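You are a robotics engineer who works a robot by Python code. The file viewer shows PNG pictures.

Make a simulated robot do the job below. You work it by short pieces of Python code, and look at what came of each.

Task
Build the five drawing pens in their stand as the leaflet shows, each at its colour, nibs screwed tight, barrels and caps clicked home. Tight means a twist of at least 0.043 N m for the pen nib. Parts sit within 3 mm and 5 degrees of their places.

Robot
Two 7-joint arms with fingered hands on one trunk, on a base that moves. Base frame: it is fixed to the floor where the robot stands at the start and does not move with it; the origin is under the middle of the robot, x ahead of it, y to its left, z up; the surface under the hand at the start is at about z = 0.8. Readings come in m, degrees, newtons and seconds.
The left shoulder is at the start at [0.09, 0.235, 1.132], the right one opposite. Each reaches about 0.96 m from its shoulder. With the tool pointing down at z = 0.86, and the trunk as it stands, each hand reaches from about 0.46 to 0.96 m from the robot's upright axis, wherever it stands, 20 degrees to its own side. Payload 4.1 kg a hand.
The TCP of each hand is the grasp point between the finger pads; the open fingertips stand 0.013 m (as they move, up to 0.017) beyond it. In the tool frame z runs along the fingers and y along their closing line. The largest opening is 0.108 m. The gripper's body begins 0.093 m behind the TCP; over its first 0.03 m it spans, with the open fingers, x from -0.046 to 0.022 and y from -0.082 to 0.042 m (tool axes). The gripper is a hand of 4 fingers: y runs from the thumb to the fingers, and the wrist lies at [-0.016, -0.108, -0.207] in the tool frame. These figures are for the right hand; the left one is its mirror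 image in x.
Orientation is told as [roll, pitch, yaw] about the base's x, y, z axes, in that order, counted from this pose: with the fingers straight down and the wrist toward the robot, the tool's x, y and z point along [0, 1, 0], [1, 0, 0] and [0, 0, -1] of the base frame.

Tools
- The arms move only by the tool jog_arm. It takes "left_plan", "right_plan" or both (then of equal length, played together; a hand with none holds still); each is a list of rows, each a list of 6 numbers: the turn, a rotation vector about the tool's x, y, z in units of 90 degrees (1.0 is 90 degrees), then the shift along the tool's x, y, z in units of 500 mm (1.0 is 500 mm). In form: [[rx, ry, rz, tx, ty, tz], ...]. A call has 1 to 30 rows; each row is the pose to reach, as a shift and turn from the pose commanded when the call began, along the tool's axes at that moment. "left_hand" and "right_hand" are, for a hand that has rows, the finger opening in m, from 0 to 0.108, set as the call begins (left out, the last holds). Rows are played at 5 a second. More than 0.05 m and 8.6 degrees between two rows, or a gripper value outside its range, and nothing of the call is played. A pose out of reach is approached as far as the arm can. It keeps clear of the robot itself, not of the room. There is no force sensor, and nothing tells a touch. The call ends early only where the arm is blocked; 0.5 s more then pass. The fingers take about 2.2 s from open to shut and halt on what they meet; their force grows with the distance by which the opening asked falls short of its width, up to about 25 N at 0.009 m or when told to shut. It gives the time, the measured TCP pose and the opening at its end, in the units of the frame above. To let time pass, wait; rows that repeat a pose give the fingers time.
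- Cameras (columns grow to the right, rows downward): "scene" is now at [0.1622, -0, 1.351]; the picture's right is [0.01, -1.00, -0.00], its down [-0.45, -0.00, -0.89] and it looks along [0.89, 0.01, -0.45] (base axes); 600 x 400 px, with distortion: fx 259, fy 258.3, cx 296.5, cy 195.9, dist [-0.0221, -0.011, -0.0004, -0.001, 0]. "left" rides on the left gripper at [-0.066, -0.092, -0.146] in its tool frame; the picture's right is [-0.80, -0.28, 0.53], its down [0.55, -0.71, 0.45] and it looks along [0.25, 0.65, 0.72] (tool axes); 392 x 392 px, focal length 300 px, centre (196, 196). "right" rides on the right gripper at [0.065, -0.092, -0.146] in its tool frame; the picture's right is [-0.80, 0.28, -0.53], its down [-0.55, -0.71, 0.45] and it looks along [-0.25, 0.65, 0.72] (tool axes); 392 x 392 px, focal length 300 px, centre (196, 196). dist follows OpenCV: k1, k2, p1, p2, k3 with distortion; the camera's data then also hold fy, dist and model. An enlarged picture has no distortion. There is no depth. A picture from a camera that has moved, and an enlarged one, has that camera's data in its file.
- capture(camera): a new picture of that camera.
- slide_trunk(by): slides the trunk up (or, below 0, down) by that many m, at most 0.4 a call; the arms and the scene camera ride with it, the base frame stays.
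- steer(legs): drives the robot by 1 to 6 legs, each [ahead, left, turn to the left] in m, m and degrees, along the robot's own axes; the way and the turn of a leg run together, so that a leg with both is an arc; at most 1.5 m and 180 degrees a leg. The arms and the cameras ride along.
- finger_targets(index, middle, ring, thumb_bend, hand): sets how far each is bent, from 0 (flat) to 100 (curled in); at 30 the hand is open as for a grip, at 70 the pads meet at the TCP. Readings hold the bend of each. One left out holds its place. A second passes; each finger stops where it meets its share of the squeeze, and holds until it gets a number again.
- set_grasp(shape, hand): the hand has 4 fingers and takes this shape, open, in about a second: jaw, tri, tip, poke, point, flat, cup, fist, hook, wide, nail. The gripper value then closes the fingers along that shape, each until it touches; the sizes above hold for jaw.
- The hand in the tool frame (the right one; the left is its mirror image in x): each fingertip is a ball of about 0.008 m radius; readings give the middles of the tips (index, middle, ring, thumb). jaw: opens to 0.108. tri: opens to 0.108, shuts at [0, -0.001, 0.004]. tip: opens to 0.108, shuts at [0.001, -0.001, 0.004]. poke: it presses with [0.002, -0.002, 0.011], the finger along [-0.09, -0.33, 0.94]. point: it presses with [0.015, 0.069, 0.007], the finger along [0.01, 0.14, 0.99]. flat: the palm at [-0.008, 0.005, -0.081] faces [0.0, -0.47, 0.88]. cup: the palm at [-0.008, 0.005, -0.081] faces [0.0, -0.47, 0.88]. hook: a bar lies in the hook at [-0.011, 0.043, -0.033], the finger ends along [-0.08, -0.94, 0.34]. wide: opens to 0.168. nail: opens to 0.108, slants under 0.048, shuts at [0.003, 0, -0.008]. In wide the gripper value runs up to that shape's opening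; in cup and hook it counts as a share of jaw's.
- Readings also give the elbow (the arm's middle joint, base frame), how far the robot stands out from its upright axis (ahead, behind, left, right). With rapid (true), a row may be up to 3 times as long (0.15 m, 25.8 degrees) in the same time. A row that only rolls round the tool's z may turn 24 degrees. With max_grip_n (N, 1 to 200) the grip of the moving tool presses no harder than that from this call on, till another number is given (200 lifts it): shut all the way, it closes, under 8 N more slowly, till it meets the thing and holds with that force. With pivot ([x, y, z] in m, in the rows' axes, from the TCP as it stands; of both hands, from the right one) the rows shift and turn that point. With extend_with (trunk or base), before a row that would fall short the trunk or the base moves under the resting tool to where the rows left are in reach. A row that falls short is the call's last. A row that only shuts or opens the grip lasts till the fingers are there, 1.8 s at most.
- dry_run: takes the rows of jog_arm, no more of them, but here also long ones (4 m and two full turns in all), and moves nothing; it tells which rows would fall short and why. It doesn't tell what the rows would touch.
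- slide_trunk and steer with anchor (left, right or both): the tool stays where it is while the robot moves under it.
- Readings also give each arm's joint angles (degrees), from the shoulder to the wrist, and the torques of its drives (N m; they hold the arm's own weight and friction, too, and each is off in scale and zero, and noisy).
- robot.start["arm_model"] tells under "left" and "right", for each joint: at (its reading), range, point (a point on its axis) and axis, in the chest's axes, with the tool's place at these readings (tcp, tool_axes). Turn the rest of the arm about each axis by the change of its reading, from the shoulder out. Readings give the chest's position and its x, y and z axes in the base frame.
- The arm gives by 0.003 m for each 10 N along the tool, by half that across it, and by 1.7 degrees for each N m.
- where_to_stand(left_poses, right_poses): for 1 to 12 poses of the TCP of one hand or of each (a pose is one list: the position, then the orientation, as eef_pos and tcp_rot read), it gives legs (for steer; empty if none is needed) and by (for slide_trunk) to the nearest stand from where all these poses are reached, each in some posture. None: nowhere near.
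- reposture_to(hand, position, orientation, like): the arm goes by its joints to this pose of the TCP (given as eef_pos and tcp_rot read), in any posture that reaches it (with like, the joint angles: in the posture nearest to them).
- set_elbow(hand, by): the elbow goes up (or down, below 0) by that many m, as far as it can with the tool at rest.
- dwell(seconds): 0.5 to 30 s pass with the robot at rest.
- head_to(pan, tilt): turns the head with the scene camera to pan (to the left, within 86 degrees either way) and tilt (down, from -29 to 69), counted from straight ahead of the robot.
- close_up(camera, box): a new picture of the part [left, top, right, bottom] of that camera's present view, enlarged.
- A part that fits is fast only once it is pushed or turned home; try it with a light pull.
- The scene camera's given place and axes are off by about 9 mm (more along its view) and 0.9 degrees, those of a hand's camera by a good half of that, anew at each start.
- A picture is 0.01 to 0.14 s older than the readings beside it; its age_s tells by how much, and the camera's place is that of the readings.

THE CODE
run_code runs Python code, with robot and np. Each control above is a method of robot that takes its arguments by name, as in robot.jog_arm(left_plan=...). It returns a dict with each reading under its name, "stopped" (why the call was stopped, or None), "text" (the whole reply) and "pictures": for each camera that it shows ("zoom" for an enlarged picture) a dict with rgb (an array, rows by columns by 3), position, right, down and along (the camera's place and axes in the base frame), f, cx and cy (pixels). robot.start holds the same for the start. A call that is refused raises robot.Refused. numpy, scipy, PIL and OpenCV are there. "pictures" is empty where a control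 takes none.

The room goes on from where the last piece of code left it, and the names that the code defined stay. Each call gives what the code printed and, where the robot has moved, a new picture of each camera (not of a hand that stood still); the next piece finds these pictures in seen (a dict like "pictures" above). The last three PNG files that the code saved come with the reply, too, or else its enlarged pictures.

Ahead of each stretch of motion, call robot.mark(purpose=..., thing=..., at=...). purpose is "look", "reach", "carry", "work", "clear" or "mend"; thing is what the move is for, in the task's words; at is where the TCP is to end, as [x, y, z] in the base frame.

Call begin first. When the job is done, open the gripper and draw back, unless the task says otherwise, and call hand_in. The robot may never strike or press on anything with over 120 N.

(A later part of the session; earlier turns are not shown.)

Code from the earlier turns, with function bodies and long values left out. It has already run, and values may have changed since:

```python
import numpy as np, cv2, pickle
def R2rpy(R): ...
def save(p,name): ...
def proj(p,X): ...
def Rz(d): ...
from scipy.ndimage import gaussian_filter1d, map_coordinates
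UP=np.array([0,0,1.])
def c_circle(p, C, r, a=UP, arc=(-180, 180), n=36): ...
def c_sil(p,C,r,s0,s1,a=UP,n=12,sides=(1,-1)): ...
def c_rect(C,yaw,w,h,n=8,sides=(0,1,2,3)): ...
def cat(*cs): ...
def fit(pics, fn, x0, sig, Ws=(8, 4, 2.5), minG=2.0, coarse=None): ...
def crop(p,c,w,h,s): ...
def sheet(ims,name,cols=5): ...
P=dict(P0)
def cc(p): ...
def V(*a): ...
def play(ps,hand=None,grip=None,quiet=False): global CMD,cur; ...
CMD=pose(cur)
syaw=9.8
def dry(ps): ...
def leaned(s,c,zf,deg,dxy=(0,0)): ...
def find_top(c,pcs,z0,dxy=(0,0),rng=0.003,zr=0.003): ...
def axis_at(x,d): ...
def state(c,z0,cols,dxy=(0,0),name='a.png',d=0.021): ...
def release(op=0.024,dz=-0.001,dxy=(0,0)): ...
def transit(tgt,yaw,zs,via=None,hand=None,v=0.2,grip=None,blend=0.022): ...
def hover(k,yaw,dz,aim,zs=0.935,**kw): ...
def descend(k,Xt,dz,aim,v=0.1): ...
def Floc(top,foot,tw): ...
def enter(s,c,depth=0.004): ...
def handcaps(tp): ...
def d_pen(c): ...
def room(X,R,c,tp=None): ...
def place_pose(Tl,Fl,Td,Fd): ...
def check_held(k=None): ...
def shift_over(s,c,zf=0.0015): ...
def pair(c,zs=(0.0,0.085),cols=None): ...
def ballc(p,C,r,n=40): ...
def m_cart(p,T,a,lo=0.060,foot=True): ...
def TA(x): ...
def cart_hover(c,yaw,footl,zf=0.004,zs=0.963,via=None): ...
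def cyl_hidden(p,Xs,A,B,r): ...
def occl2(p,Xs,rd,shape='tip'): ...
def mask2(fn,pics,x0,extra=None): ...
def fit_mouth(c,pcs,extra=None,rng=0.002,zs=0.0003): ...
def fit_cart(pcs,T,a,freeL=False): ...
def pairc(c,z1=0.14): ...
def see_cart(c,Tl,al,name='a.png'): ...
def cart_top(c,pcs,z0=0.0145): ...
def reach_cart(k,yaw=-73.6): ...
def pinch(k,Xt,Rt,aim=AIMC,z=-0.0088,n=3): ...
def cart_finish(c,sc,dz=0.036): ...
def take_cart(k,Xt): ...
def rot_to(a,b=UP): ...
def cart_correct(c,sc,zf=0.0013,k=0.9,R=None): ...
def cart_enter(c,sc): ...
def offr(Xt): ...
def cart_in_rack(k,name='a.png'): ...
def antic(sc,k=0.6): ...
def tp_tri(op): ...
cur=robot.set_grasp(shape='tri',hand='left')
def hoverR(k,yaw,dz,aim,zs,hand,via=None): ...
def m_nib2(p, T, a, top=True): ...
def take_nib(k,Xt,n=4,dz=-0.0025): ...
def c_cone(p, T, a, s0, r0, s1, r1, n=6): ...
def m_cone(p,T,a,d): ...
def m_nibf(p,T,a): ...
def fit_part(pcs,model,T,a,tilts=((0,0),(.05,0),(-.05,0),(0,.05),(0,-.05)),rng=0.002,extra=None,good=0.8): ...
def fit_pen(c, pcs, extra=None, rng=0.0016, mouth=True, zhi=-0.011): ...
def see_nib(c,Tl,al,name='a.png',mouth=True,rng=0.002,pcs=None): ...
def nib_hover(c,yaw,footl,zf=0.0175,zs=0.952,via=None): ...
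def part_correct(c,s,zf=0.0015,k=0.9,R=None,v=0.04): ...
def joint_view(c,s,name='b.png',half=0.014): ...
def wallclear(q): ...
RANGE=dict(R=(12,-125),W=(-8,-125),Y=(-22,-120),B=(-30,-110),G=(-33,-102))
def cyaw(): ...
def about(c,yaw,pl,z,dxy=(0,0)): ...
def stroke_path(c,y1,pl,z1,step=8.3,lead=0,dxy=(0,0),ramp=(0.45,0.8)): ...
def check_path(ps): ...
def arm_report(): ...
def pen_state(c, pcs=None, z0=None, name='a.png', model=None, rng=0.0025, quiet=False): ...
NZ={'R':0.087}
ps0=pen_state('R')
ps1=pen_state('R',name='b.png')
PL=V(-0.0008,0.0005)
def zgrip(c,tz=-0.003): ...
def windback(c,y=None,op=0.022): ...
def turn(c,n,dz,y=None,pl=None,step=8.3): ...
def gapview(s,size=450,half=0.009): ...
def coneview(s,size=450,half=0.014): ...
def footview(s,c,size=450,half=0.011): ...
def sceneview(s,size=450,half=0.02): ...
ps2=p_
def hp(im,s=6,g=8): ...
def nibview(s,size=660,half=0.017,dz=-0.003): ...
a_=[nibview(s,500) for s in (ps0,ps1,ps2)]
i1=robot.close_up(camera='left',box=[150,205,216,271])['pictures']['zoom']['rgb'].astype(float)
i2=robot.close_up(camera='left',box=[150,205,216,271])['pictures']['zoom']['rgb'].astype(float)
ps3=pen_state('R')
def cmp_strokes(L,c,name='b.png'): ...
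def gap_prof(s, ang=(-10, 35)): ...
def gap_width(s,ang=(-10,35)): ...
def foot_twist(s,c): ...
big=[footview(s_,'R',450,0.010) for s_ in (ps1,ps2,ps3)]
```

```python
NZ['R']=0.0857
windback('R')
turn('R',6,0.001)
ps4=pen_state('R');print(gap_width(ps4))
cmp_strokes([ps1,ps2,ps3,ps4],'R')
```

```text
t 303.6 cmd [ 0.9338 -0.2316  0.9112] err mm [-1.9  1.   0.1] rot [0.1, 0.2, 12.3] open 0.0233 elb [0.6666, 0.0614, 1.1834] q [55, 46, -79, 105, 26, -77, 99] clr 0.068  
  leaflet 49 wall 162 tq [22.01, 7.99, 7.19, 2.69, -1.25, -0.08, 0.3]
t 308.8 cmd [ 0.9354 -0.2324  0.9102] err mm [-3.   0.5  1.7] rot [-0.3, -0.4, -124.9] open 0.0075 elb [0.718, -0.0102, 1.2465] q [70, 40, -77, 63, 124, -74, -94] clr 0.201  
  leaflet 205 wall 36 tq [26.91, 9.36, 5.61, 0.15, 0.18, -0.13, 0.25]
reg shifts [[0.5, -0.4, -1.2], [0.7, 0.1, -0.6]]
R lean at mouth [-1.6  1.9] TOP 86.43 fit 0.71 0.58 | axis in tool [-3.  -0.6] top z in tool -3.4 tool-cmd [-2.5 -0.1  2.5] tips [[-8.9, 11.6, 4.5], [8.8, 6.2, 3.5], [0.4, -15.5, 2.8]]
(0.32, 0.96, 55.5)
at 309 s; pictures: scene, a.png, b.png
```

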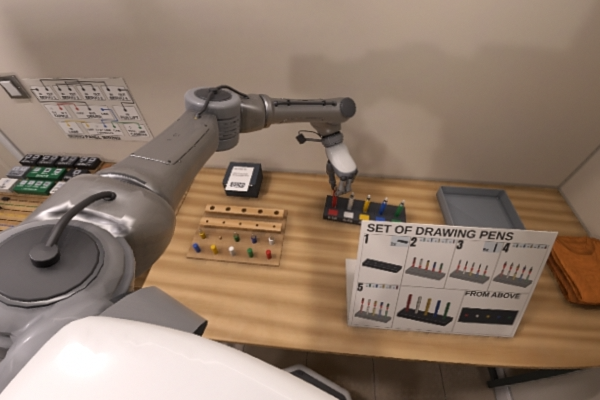

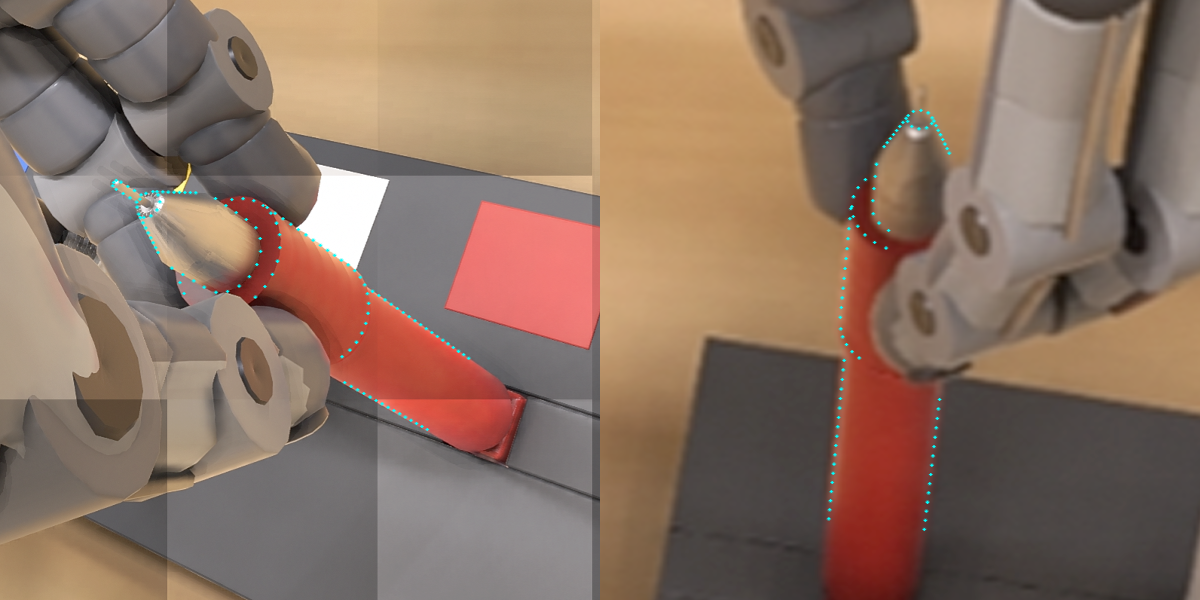

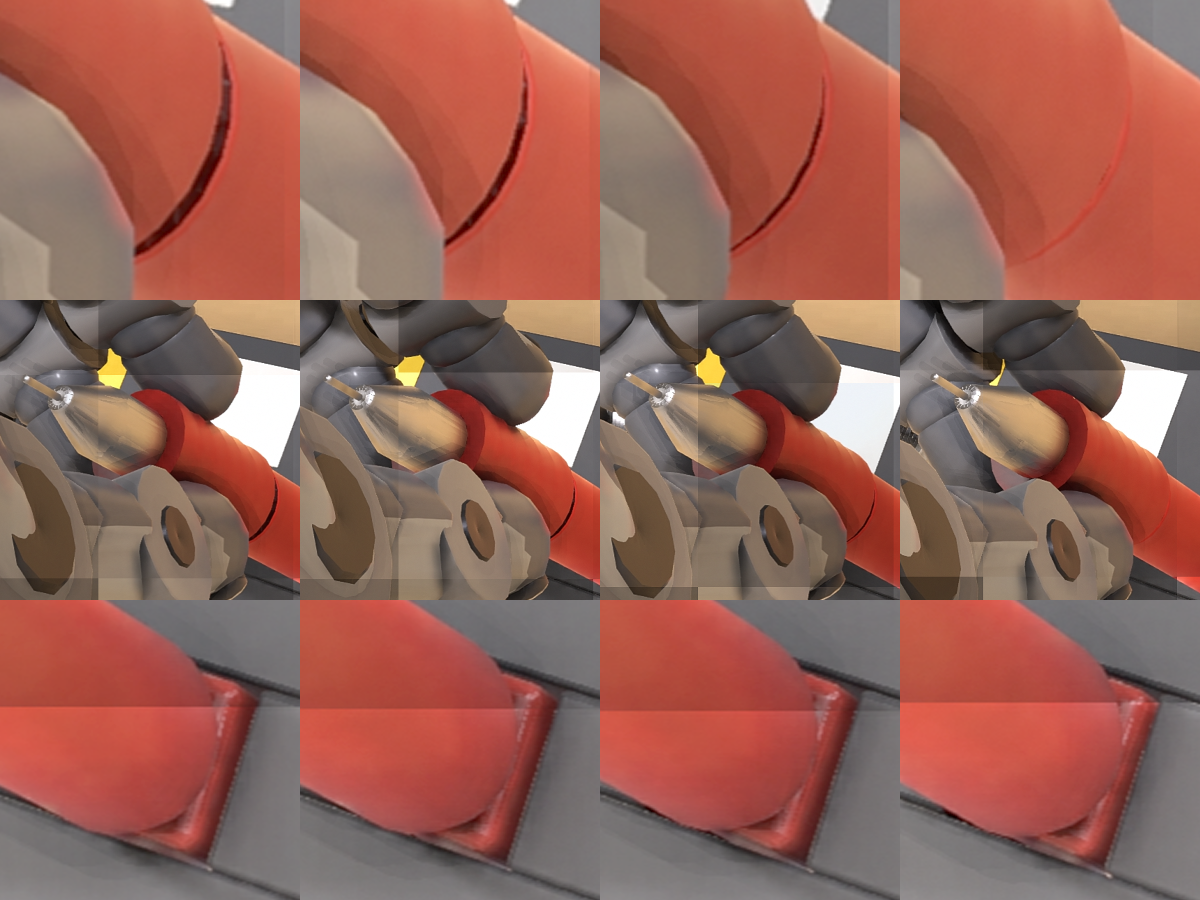

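```python
def avg_close(X,n=8,w=66):
    p=cc(dict(robot.capture(camera='left')['pictures']['left'],cam='left'));uv=proj(p,X)
    b=[int(uv[0]-w/2),int(uv[1]-w/2)];b+= [b[0]+w,b[1]+w];ims=[]
    for i in range(n):
        z=robot.close_up(camera='left',box=b)['pictures']['zoom'];im=z['rgb'].astype(np.float32);ims.append(im*(120/im.mean()))
    z=dict(z,cam='left');z['rgb']=np.clip(np.mean(ims,0),0,255).astype(np.uint8);return z
z4=avg_close(ps4['T']+UP*0.004)
def ringview(s,size=300,half=0.004):
    p=s['pcs'][0];C=s['T']+s['a']*0.018
    uv=proj(p,C);w=2*half*p['f']/np.linalg.norm(C-p['position']);return crop(p,uv,w,w,size/w)['rgb']
big=cv2.resize(z4['rgb'],(600,600),interpolation=cv2.INTER_CUBIC)
save(np.vstack([np.hstack([big,hp(big,8,12)]),np.hstack([ringview(s_) for s_ in (ps1,ps2,ps3,ps4)])]),'a.png')
```

```text
at 309 s; pictures: a.png
```

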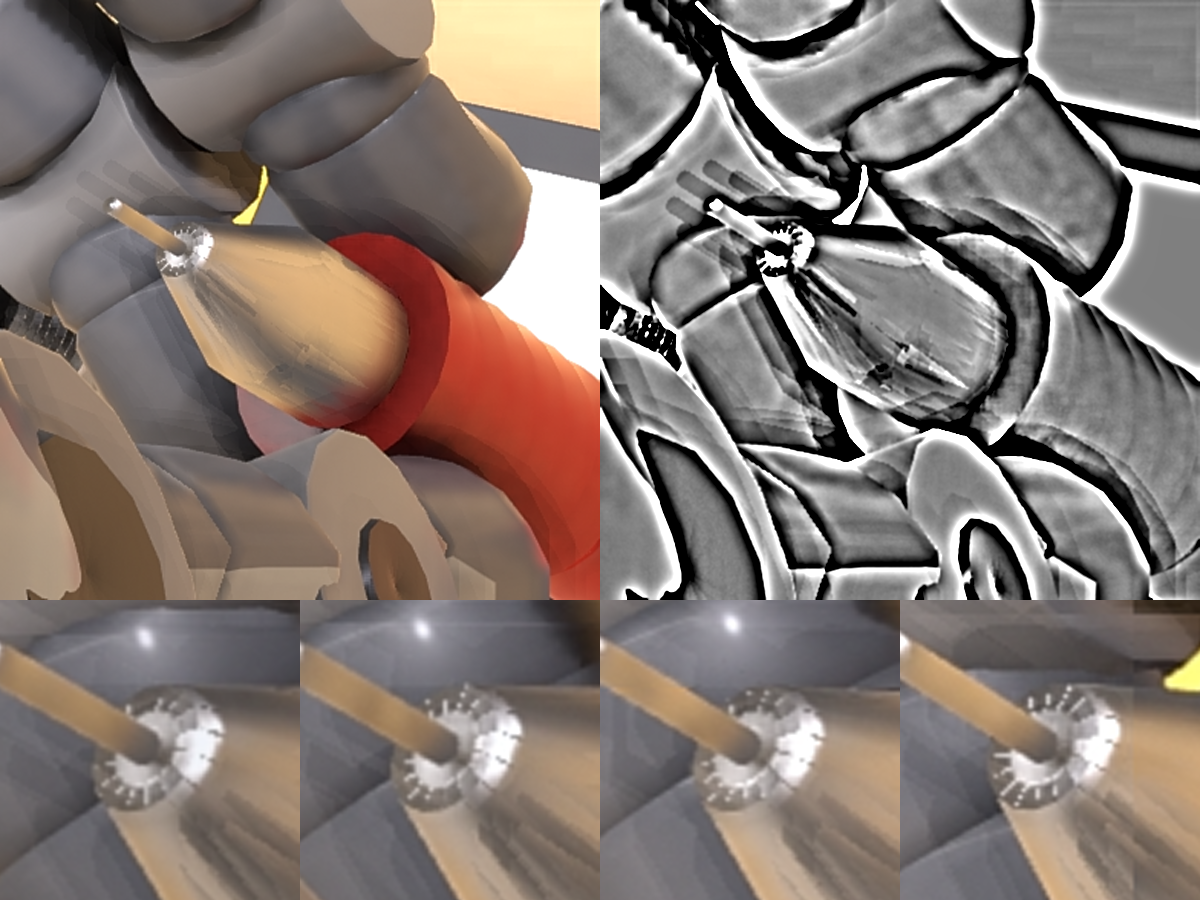

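```python
NZ['R']=0.0854
windback('R',-69)
turn('R',8,0.0003)
ps5=pen_state('R');print(gap_width(ps5))
z5=avg_close(ps5['T']+UP*0.004)
b4=cv2.resize(z4['rgb'],(600,600),interpolation=cv2.INTER_CUBIC);b5=cv2.resize(z5['rgb'],(600,600),interpolation=cv2.INTER_CUBIC)
save(np.vstack([np.hstack([hp(b4,8,12),hp(b5,8,12)]),np.hstack([ringview(ps4),ringview(ps5),footview(ps4,'R',300),footview(ps5,'R',300)])]),'b.png')
```

```text
t 311.9 cmd [ 0.935  -0.2316  0.9109] err mm [-1.   0.3 -0.7] rot [-0.5, 0.1, -68.9] open 0.0225 elb [0.6996, 0.0582, 1.3269] q [79, 54, -105, 94, 105, -19, -21] clr 0.167  
  leaflet 164 wall 120 tq [23.8, 7.99, 6.76, -0.71, -0.56, 0.77, 0.22]
t 315.0 cmd [ 0.9354 -0.2324  0.9106] err mm [-2.4 -0.2  0.7] rot [-0.1, -0.6, -124.9] open 0.003 elb [0.7167, -0.0085, 1.2469] q [69, 39, -76, 62, 123, -75, -94] clr 0.202  
  leaflet 205 wall 36 tq [26.86, 8.45, 5.59, 0.04, 0.07, -0.18, 0.43]
reg shifts [[0.3, 0.3, -0.0], [0.7, 0.2, -0.5]]
R lean at mouth [-2.1  0.5] TOP 85.59 fit 0.73 0.62 | axis in tool [-2.7  0.5] top z in tool -3.9 tool-cmd [-2.7 -0.5  0.8] tips [[-11.1, 11.8, 4.9], [10.1, 6.4, 4.1], [0.0, -13.1, 2.8]]
(0.34, 0.95, 53.6)
at 315 s; pictures: scene, left, a.png, b.png
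```

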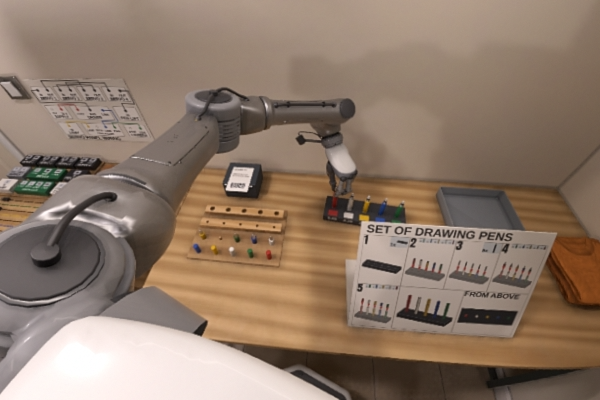

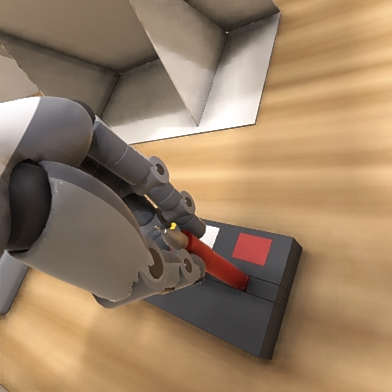

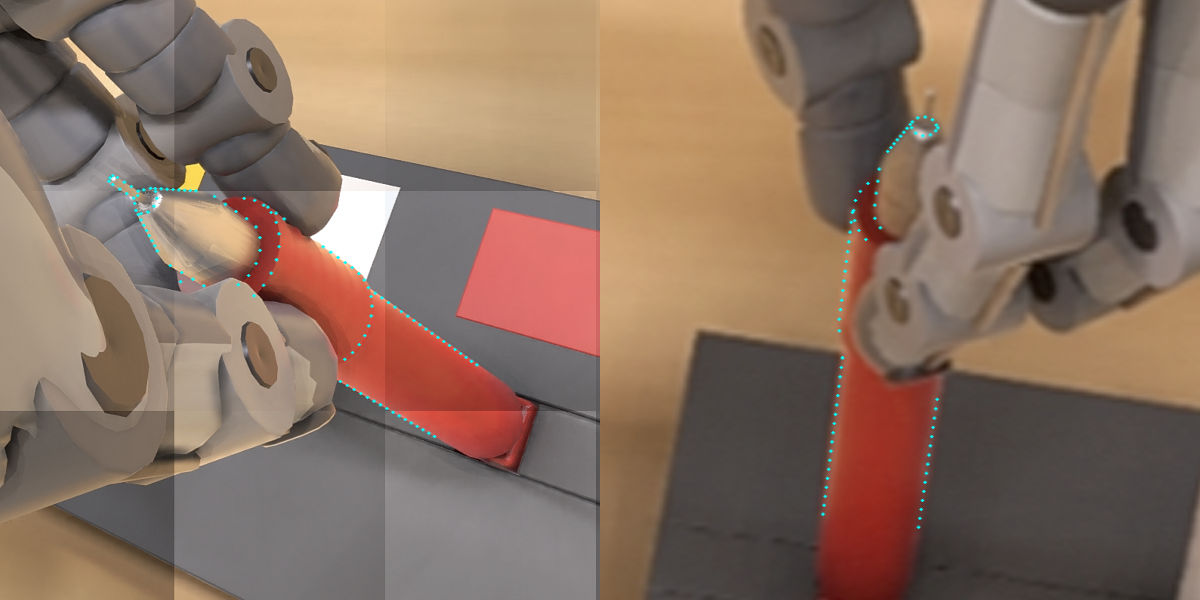

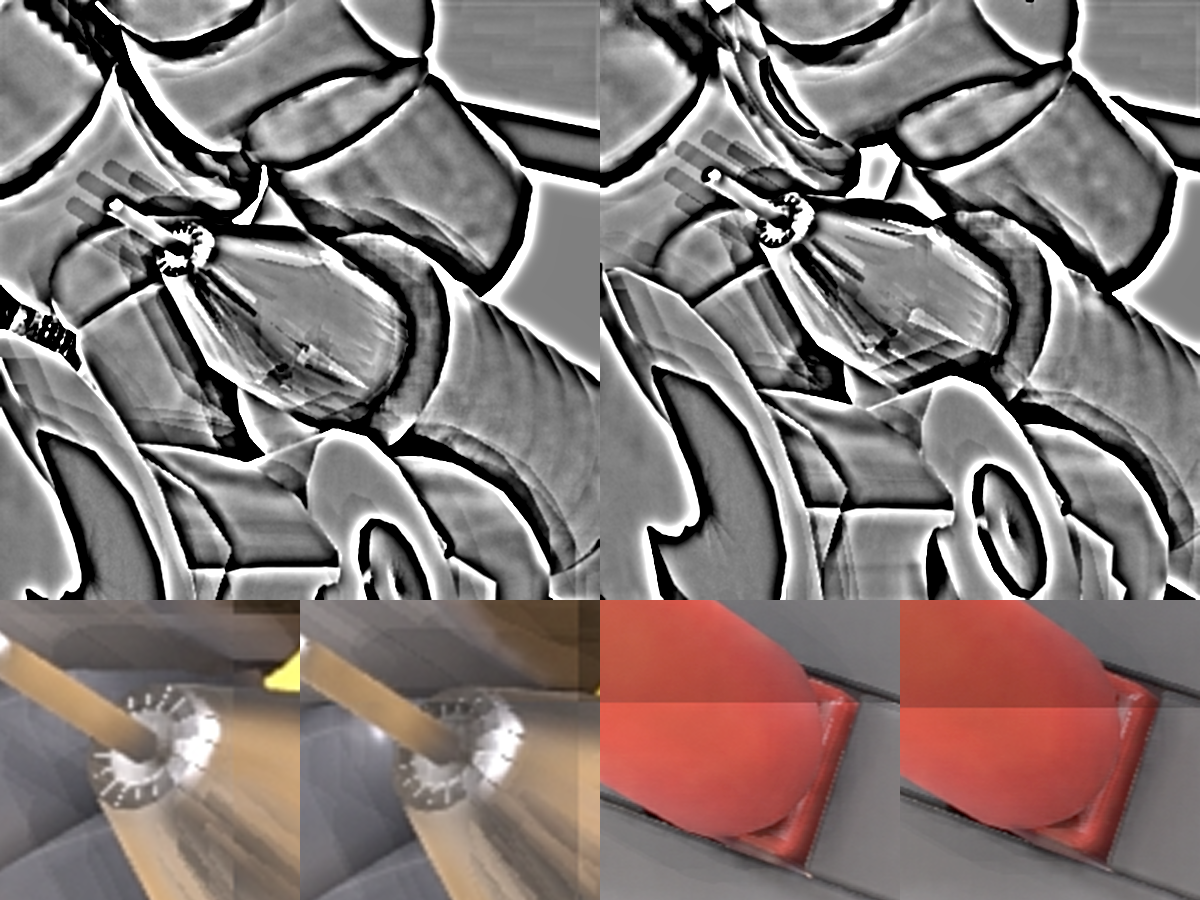

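```python
def withpose(z,s):
    q=dict(z)
    for k in ('position','right','down','along'): q[k]=s['pcs'][0][k]
    return q
def refit_mono(q,s):
    # nib pose in this picture alone, height held
    f0=lambda p,x:m_nibf(p,*TA(V(x[0],x[1],s['T'][2],x[2],x[3])));x=V(*s['T'][:2],s['a'][0],s['a'][1]);q['rd']=s['pcs'][0]['rd']
    fn=mask2(f0,[q],x);x,inf=fit([q],fn,x,[.001,.001,.01,.01],Ws=(4,2.5,2));return TA(V(x[0],x[1],s['T'][2],x[2],x[3]))
def unwrap(q,T,a,prof,th):
    u=V(1,0,0)-a*a[0];u/=np.linalg.norm(u);v=np.cross(a,u);t=np.radians(th)
    d=np.cos(t)[:,None]*u+np.sin(t)[:,None]*v
    X=T+prof[:,1,None,None]*a+prof[:,0,None,None]*d[None];uv=proj(q,X).astype(np.float32)
    return cv2.remap(q['rgb'].astype(np.float32),uv[...,0],uv[...,1],cv2.INTER_CUBIC)
def camaz(s): d=s['pcs'][0]['position']-s['T'];return np.degrees(np.arctan2(d[1],d[0]))
az=camaz(ps4);th=az+np.arange(-90,90,0.5)
side=np.c_[np.full(240,0.008),np.linspace(0,-0.02,240)];top=np.c_[np.linspace(0.0053,0.0079,50),np.zeros(50)]
rows_=[]
for z,s_ in ((z4,ps4),(z5,ps5)):
    q=withpose(z,s_);T,a=refit_mono(q,s_)
    U=np.vstack([unwrap(q,T,a,top,th),unwrap(q,T,a,side,th)])
    g=np.log(U.sum(2)+20);h=cv2.GaussianBlur(g,(0,0),1.5)-cv2.GaussianBlur(g,(0,0),9)
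    rows_.append(np.hstack([np.clip(U,0,255).astype(np.uint8),np.repeat(np.clip(128+h*9000,0,255).astype(np.uint8)[...,None],3,2)]))
save(cv2.resize(np.vstack(rows_),None,fx=1.7,fy=1.7),'a.png')
```

```text
code172:21: RuntimeWarning: invalid value encountered in log
  g=np.log(U.sum(2)+20);h=cv2.GaussianBlur(g,(0,0),1.5)-cv2.GaussianBlur(g,(0,0),9)
code172:22: RuntimeWarning: invalid value encountered in cast
  rows_.append(np.hstack([np.clip(U,0,255).astype(np.uint8),np.repeat(np.clip(128+h*9000,0,255).astype(np.uint8)[...,None],3,2)]))
at 315 s; pictures: a.png
```

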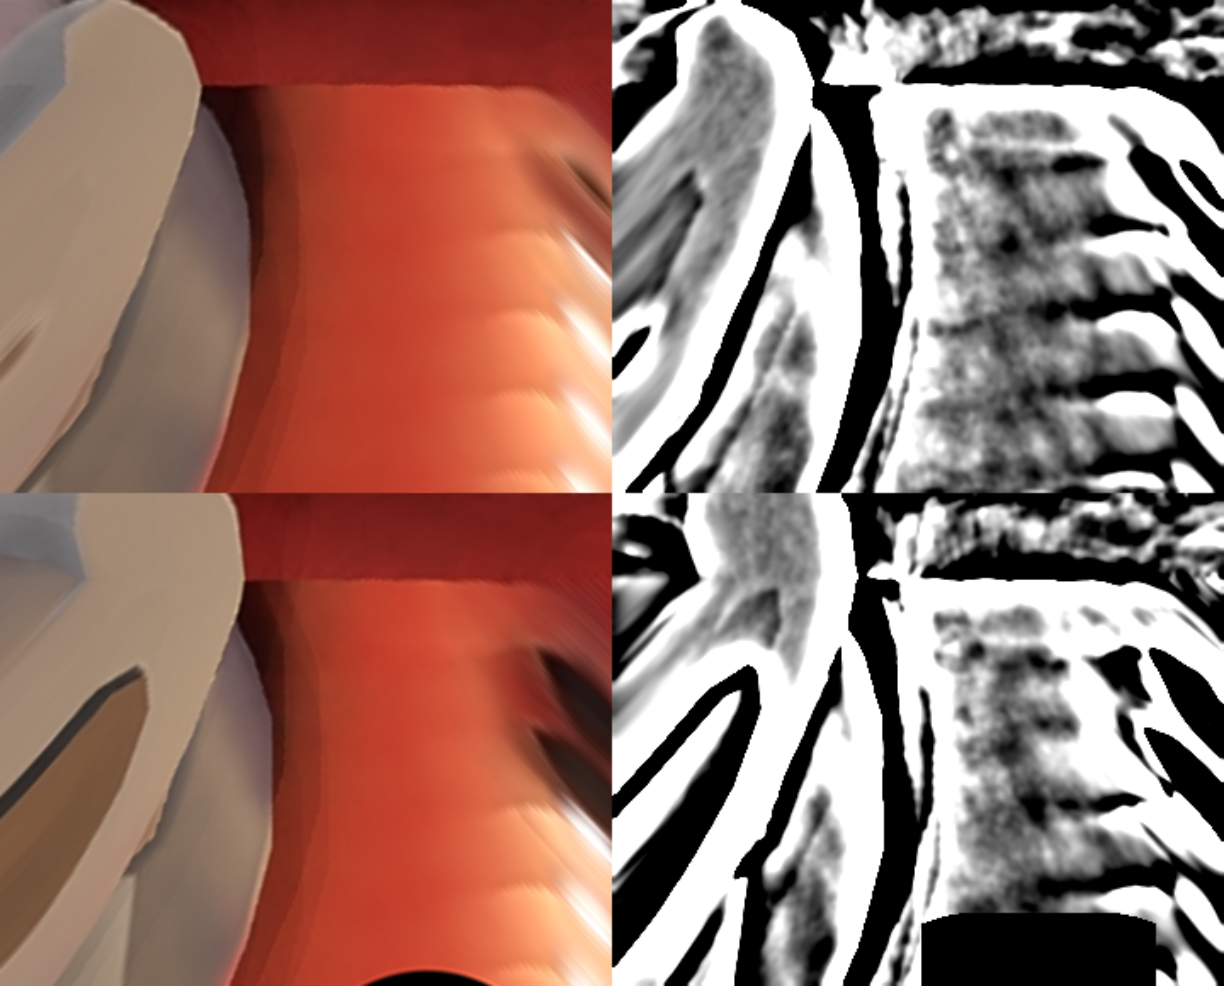

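```python
z5b=avg_close(ps5['T']+UP*0.001)
def feat(z,s_,prof,th,s1=1.5,s2=7):
    q=withpose(z,s_);T,a=refit_mono(q,s_);U=unwrap(q,T,a,prof,th);g=np.log(np.maximum(U[...,0],1)+5)
    h=cv2.GaussianBlur(g,(0,0),s1)-cv2.GaussianBlur(g,(0,0),s2)
    h=h-cv2.GaussianBlur(h,(0,0),sigmaX=16,sigmaY=0.5);h=h-np.median(h,0)[None]*(prof.shape[0]>100)
    return np.clip(h,-0.006,0.006)
def xc(A,B,i0,i1,th):
    out=[]
    for d in range(-130,131):
        j0,j1=max(i0,i0-d),min(i1,i1-d)
        if j1-j0<40: out.append(0);continue
        a=A[:,j0:j1].ravel();b=B[:,j0+d:j1+d].ravel();out.append(np.corrcoef(a,b)[0,1])
    out=np.array(out);i=np.argsort(-out);pk=[k for k in i if 0<k<260 and out[k]>=out[k-1] and out[k]>=out[k+1]][:3]
    return [((k-130)*0.5,round(out[k],2)) for k in pk]
top2=np.c_[np.linspace(0.0056,0.0076,28),np.zeros(28)];side2=np.c_[np.full(150,0.008),np.linspace(-0.002,-0.0135,150)]
ims=[]
for nm,prof,i0,i1 in (('top',top2,170,350),('side',side2,200,310)):
    F=[feat(z,s_,prof,th) for z,s_ in ((z4,ps4),(z5,ps5),(z5b,ps5))]
    print(nm,'control',xc(F[1],F[2],i0,i1,th),'4 vs 5',xc(F[0],F[1],i0,i1,th))
    ims.append(np.vstack([np.hstack([np.clip(128+f[:,150:360]*20000,0,255) for f in F])]))
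save(cv2.resize(np.vstack(ims).astype(np.uint8),None,fx=2.2,fy=2.2),'a.png')
```

```text
top control [(np.float64(2.0), np.float64(0.34)), (np.float64(41.5), np.float64(0.21)), (np.float64(-6.0), np.float64(0.21))] 4 vs 5 [(np.float64(-39.0), np.float64(0.32)), (np.float64(37.5), np.float64(0.26)), (np.float64(-0.5), np.float64(0.25))]
side control [(np.float64(0.5), np.float64(0.57)), (np.float64(19.0), np.float64(0.14)), (np.float64(-14.0), np.float64(0.11))] 4 vs 5 [(np.float64(-14.5), np.float64(0.15)), (np.float64(2.0), np.float64(0.11)), (np.float64(28.5), np.float64(0.09))]
at 315 s; pictures: a.png
```

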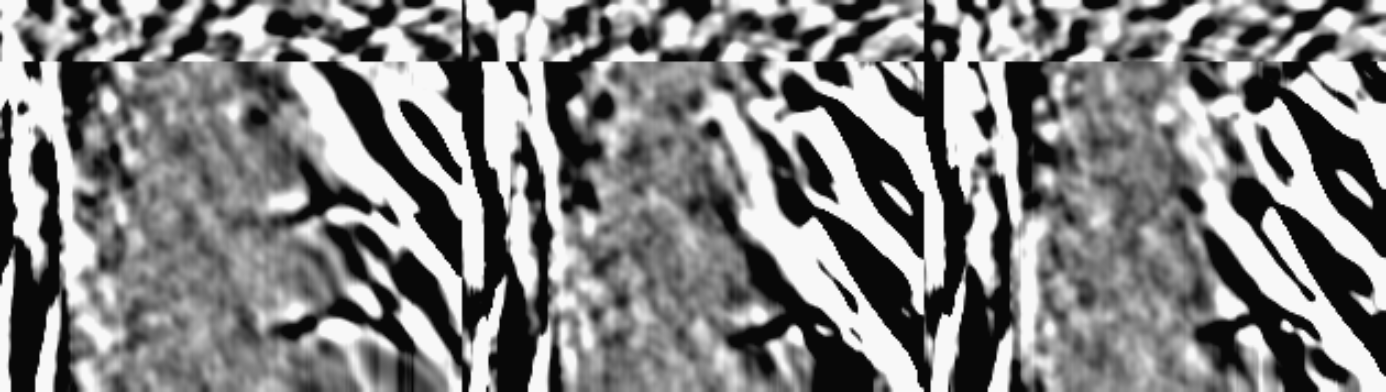

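```python
def ring_unwrap(q,s_):
    q=dict(q);T,a=refit_mono(q,s_);C=T+a*0.0182
    f0=lambda p,x:cat(c_circle(p,C+V(x[0],x[1],0),0.00172,a,n=30),c_sil(p,C+V(x[0],x[1],0),0.00042,0.002,0.006,a,n=8))
    x,inf=fit([q],f0,np.zeros(2),[.0003,.0003],Ws=(2.5,1.5,1.5));C=C+V(x[0],x[1],0)
    return unwrap(q,C,a,np.c_[np.linspace(0.0006,0.0019,40),np.zeros(40)],camaz(ps4)+np.arange(-180,180,0.5))
Us=[ring_unwrap(s_['pcs'][0],s_) for s_ in (ps1,ps2,ps3,ps4,ps5)]+[ring_unwrap(withpose(z,s_),s_) for z,s_ in ((z4,ps4),(z5,ps5))]
save(cv2.resize(np.clip(np.vstack(Us),0,255).astype(np.uint8),None,fx=2,fy=3),'a.png')
for U in Us:
    g=U.mean(2)[16:32];h=np.abs(g-gaussian_filter1d(g,12,axis=1,mode='wrap')).mean(0);h=np.minimum(h,np.percentile(h,92));F=np.fft.rfft(h-h.mean());k=np.argsort(-np.abs(F[8:50]))[:3]+8
    print([(int(i),round(abs(F[i])),round(-np.degrees(np.angle(F[i]))/i,1)) for i in k])
```

```text
[(16, 788, np.float64(-3.0)), (31, 606, np.float64(-4.0)), (15, 537, np.float64(10.7))]
[(16, 795, np.float64(-4.2)), (31, 785, np.float64(5.1)), (32, 443, np.float64(2.8))]
[(16, 876, np.float64(-4.9)), (31, 520, np.float64(5.1)), (30, 491, np.float64(-0.5))]
[(15, 1193, np.float64(0.4)), (16, 1071, np.float64(11.0)), (33, 765, np.float64(-0.2))]
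[(16, 949, np.float64(-1.7)), (9, 420, np.float64(16.6)), (46, 414, np.float64(1.5))]
[(16, 966, np.float64(-11.1)), (15, 739, np.float64(-0.2)), (30, 711, np.float64(5.0))]
[(16, 1074, np.float64(-2.1)), (47, 570, np.float64(-3.2)), (31, 546, np.float64(-3.5))]
at 315 s; pictures: a.png
```

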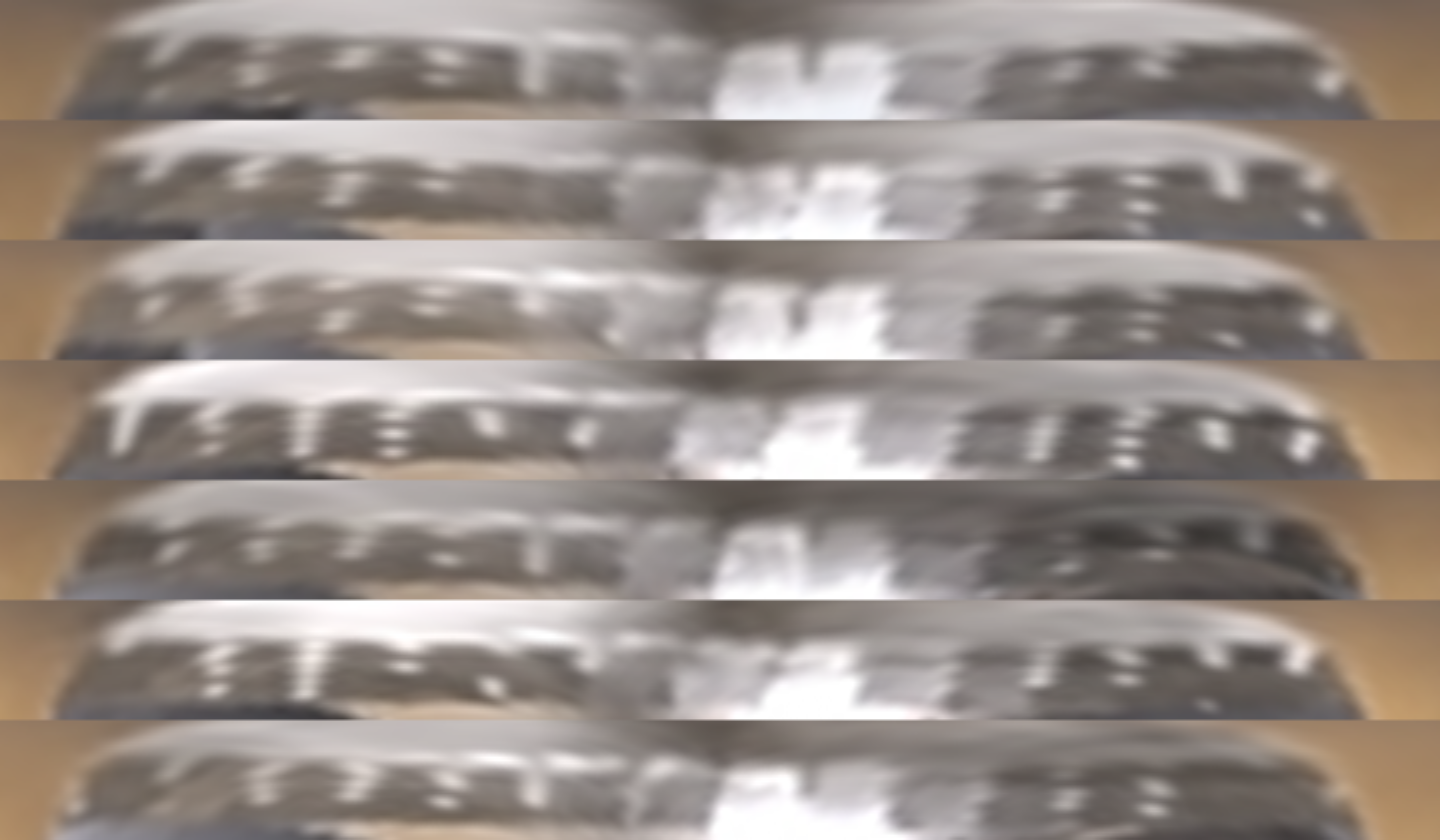

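```python
def phase(s_,ret=False):
    q=s_['pcs'][0];T,a=refit_mono(q,s_);C=T+a*0.0182
    f0=lambda p,x:cat(c_circle(p,C+V(x[0],x[1],0),0.00172,a,n=30),c_sil(p,C+V(x[0],x[1],0),0.00042,0.002,0.006,a,n=8))
    x,inf=fit([q],f0,np.zeros(2),[.0003,.0003],Ws=(2.5,1.5,1.5));C=C+V(x[0],x[1],0);a0=camaz(s_)
    U=unwrap(q,C,a,np.c_[np.linspace(0.0006,0.0019,40),np.zeros(40)],a0+np.arange(-180,180,0.5))
    g=U.mean(2)[16:32];h=np.abs(g-gaussian_filter1d(g,12,axis=1,mode='wrap')).mean(0);h=np.minimum(h,np.percentile(h,92));h=h-h.mean();h[:50]=0;h[-50:]=0
    F=np.fft.rfft(h);ph=(a0-180-np.degrees(np.angle(F[16]))/16)%22.5;snr=abs(F[16])/np.median(np.abs(F[8:30]))
    return (round(float(ph),1),round(float(snr),1))+((U,) if ret else ())
print([phase(s_) for s_ in (ps0,ps1,ps2,ps3,ps4,ps5)])
ps=stroke_path('R',-135,PL,CMD[0][2],step=5.1,ramp=());check_path(ps);play(ps);arm_report()
ps6=pen_state('R');print(phase(ps6))
save(cv2.resize(np.clip(np.vstack([phase(s_,True)[2] for s_ in (ps5,ps6)]),0,255).astype(np.uint8),None,fx=2,fy=3),'b.png')
```

```text
[(17.7, 1.9), (18.7, 4.3), (17.4, 5.5), (16.7, 5.2), (10.1, 5.5), (19.9, 5.8)]
t 315.9 cmd [ 0.9354 -0.2325  0.9106] err mm [-2.2 -0.2  0.7] rot [0.1, -0.3, -134.8] open 0.0019 elb [0.7247, -0.0311, 1.2429] q [70, 36, -75, 57, 121, -82, -103] clr 0.202  
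  leaflet 205 wall 29 tq [27.0, 8.35, 5.86, 0.45, 0.03, -0.14, 0.28]
reg shifts [[1.0, -0.0, -0.7], [0.7, 0.2, -0.6]]
R lean at mouth [-1.8  0.9] TOP 85.08 fit 0.67 0.73 | axis in tool [-2.5  0.5] top z in tool -3.7 tool-cmd [-2.7 -0.1  0.5] tips [[-11.1, 11.8, 4.9], [10.1, 6.4, 4.1], [0.9, -12.5, 2.8]]
(8.8, 5.1)
at 316 s; pictures: scene, left, a.png, b.png
```

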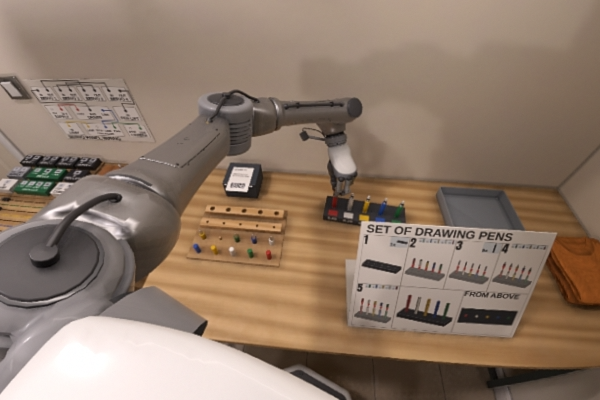

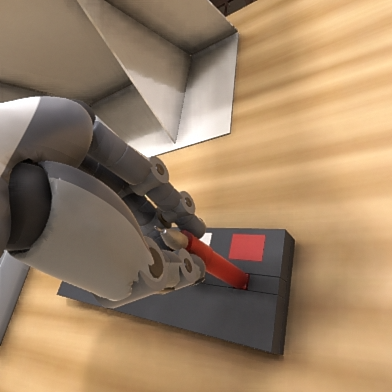

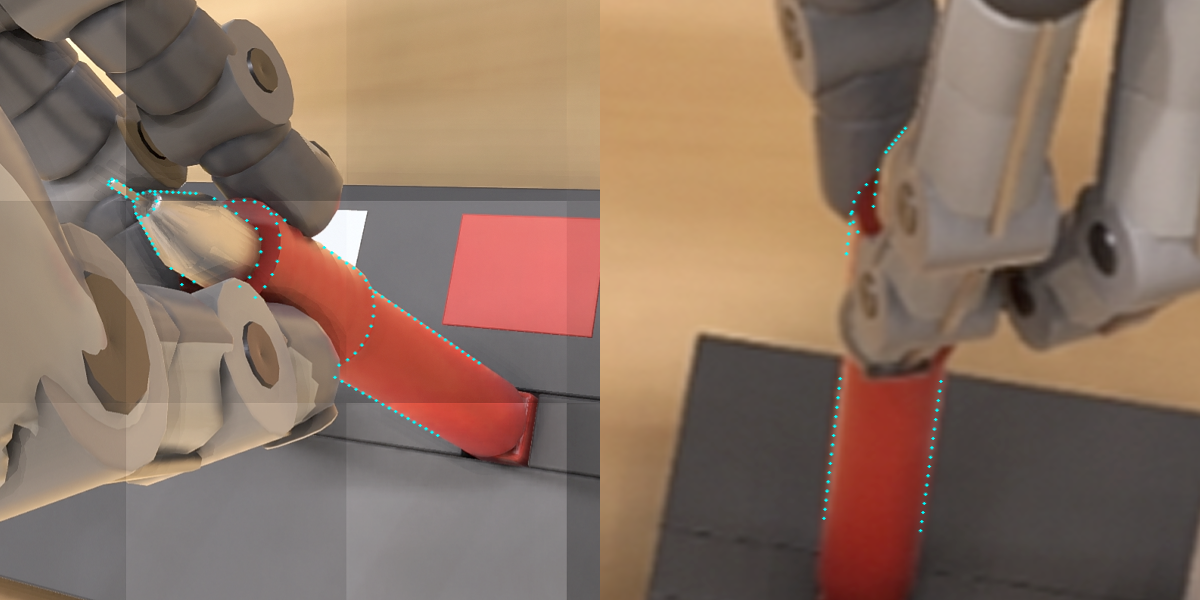

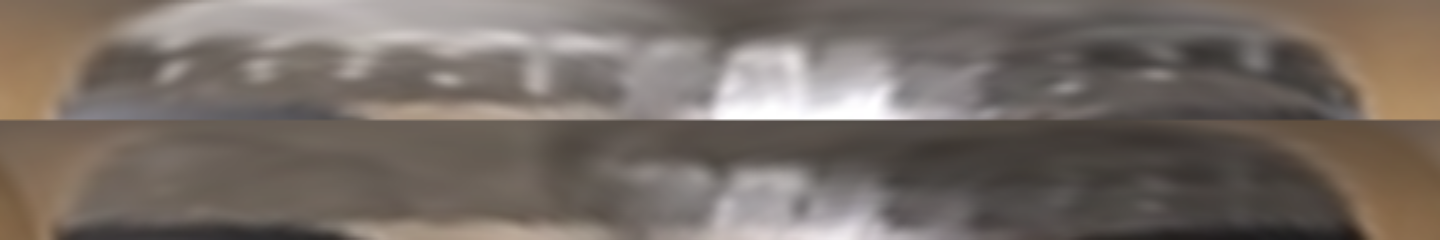

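```python
RANGE['R']=(21,-125)
HIST={'R':[ps6]};TOT={'R':500}
def cycle(c,n=5,dz=0.0008,y0=None):
    y0=RANGE[c][0] if y0 is None else y0
    import io,contextlib
    buf=io.StringIO()
    try:
        with contextlib.redirect_stdout(buf): windback(c,y0);turn(c,n,dz)
    except Exception: print(buf.getvalue());raise
    print(' | '.join(l.split('tq')[0].strip() for l in buf.getvalue().split('\n') if 'leaflet' in l),'t',cur['t'])
    z=NZ[c];s_=pen_state(c);prev=HIST[c][-1];HIST[c].append(s_);D=y0-RANGE[c][1];TOT[c]+=D
    NZ[c]=0.5*(NZ[c]+z-D/360*0.0008)
    p0,p1=phase(prev),phase(s_);lag=(p1[0]-p0[0]+D+11.25)%22.5-11.25;same=(p1[0]-p0[0]+11.25)%22.5-11.25
    print(f'   hand turned {D}, total {TOT[c]}; phase {p0}->{p1}; lag if running {lag:.1f}; change if stopped {same:.1f}; gap',gap_width(s_))
    return lag,same
NZ['R']=0.0852
cycle('R')
cmp_strokes([ps3,ps4,ps5,HIST['R'][-1]],'R')
```

```text
leaflet 34 wall 163 | leaflet 205 wall 37 t 326.9
reg shifts [[1.2, 0.6, -0.9], [0.7, 0.1, -0.5]]
R lean at mouth [-0.2 -0.2] TOP 84.77 fit 0.68 0.54 | axis in tool [-0.4  0.1] top z in tool -3.8 tool-cmd [-2.8 -0.3  0.7] tips [[-10.1, 9.5, 4.8], [9.9, 9.5, 4.0], [0.0, -13.2, 3.6]]
   hand turned 146, total 646; phase (8.8, 5.1)->(8.5, 4.9); lag if running 10.7; change if stopped -0.3; gap (0.42, 0.98, 53.1)
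at 327 s; pictures: scene, left, a.png, b.png
```

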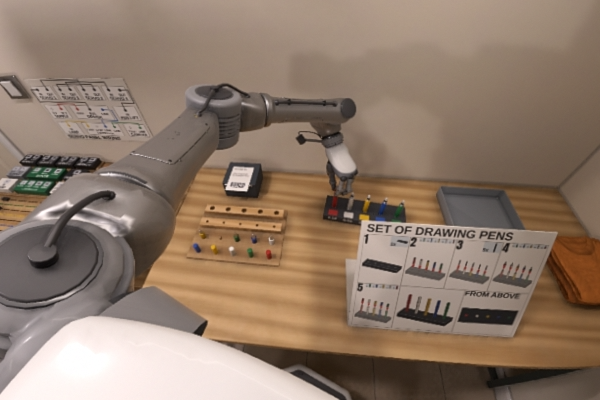

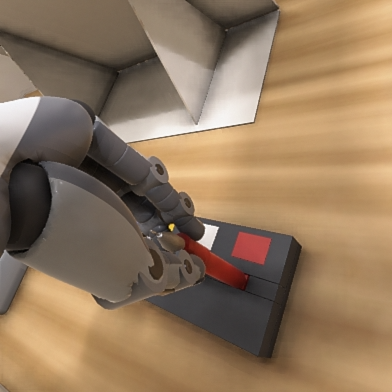

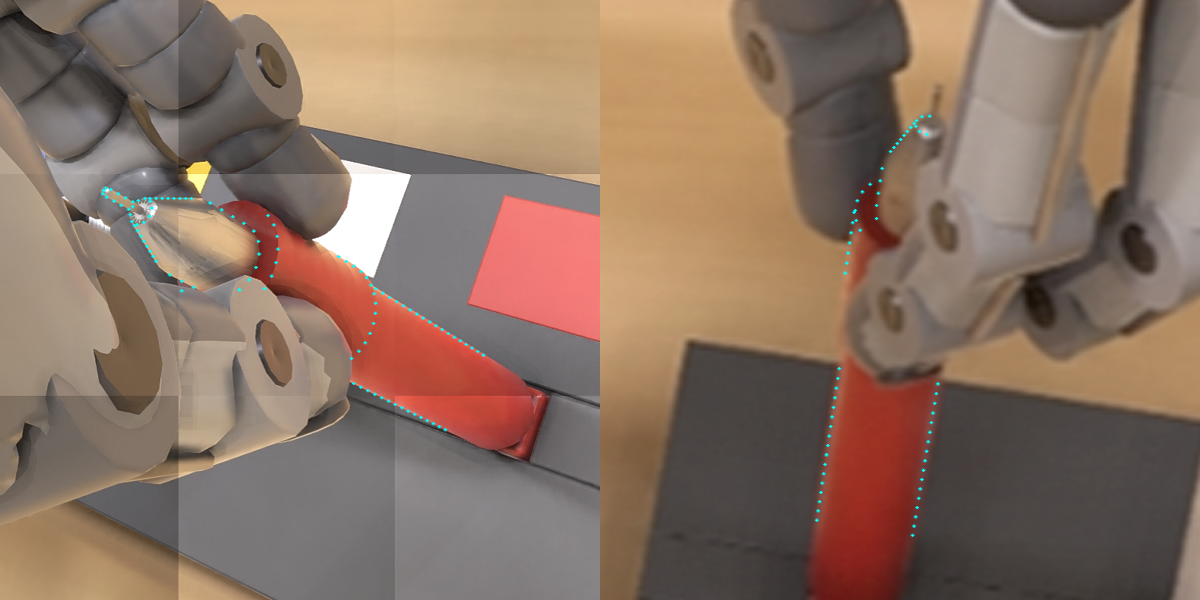

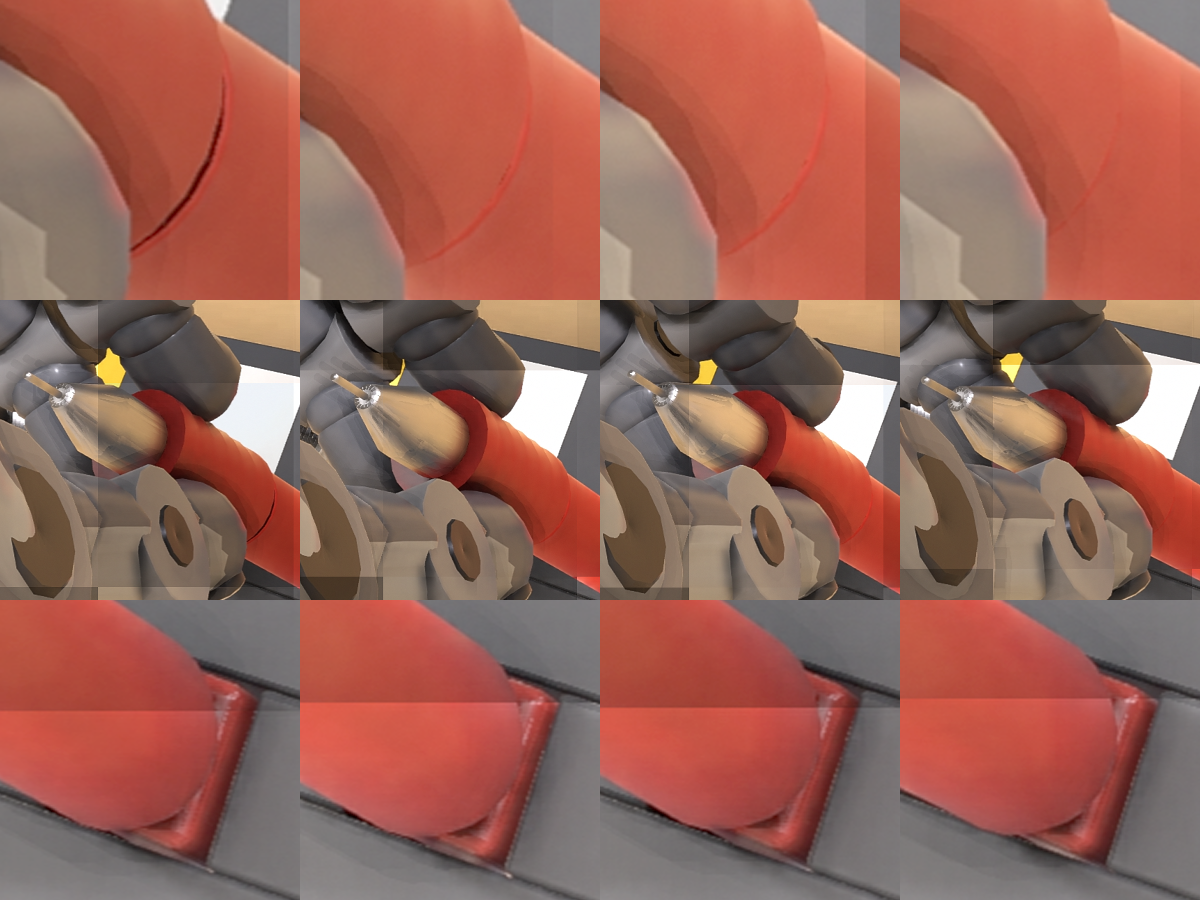

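```python
def probe(c,d=10):
    y=cyaw()-d;ps=stroke_path(c,y,PL,CMD[0][2],step=d/2+0.1,ramp=());check_path(ps);play(ps,quiet=True)
    s_=pen_state(c);p0,p1=phase(HIST[c][-1]),phase(s_);prev=HIST[c][-1];HIST[c].append(s_);TOT[c]+=d
    dh=R2rpy(prev['Rt'])[2]-R2rpy(s_['Rt'])[2];dn=(p0[0]-p1[0]+6)%22.5-6
    print(f'   PROBE t {cur["t"]} hand {dh:.1f}, nib {dn:.1f}  (phase {p0}->{p1}) total {TOT[c]}')
    a=cv2.resize(np.clip(np.vstack([phase(x_,True)[2] for x_ in (prev,s_)]),0,255).astype(np.uint8),(1200,200))
    save(np.vstack([a,np.hstack([nibview(prev,300,0.022),nibview(s_,300,0.022),footview(prev,c,300),footview(s_,c,300)])]),'b.png')
    return dn/dh
probe('R')
```

```text
reg shifts [[1.2, 0.8, -1.1], [0.7, 0.2, -0.6]]
R lean at mouth [ 0.4 -0.1] TOP 84.84 fit 0.68 0.7 | axis in tool [-0.5 -0.1] top z in tool -4.1 tool-cmd [-2.1 -0.2  0.6] tips [[-10.1, 9.5, 4.8], [9.9, 9.5, 4.0], [-0.9, -12.8, 3.0]]
   PROBE t 327.8 hand 9.9, nib 10.9  (phase (8.5, 4.9)->(20.1, 3.4)) total 656
at 328 s; pictures: scene, left, a.png, b.png
```

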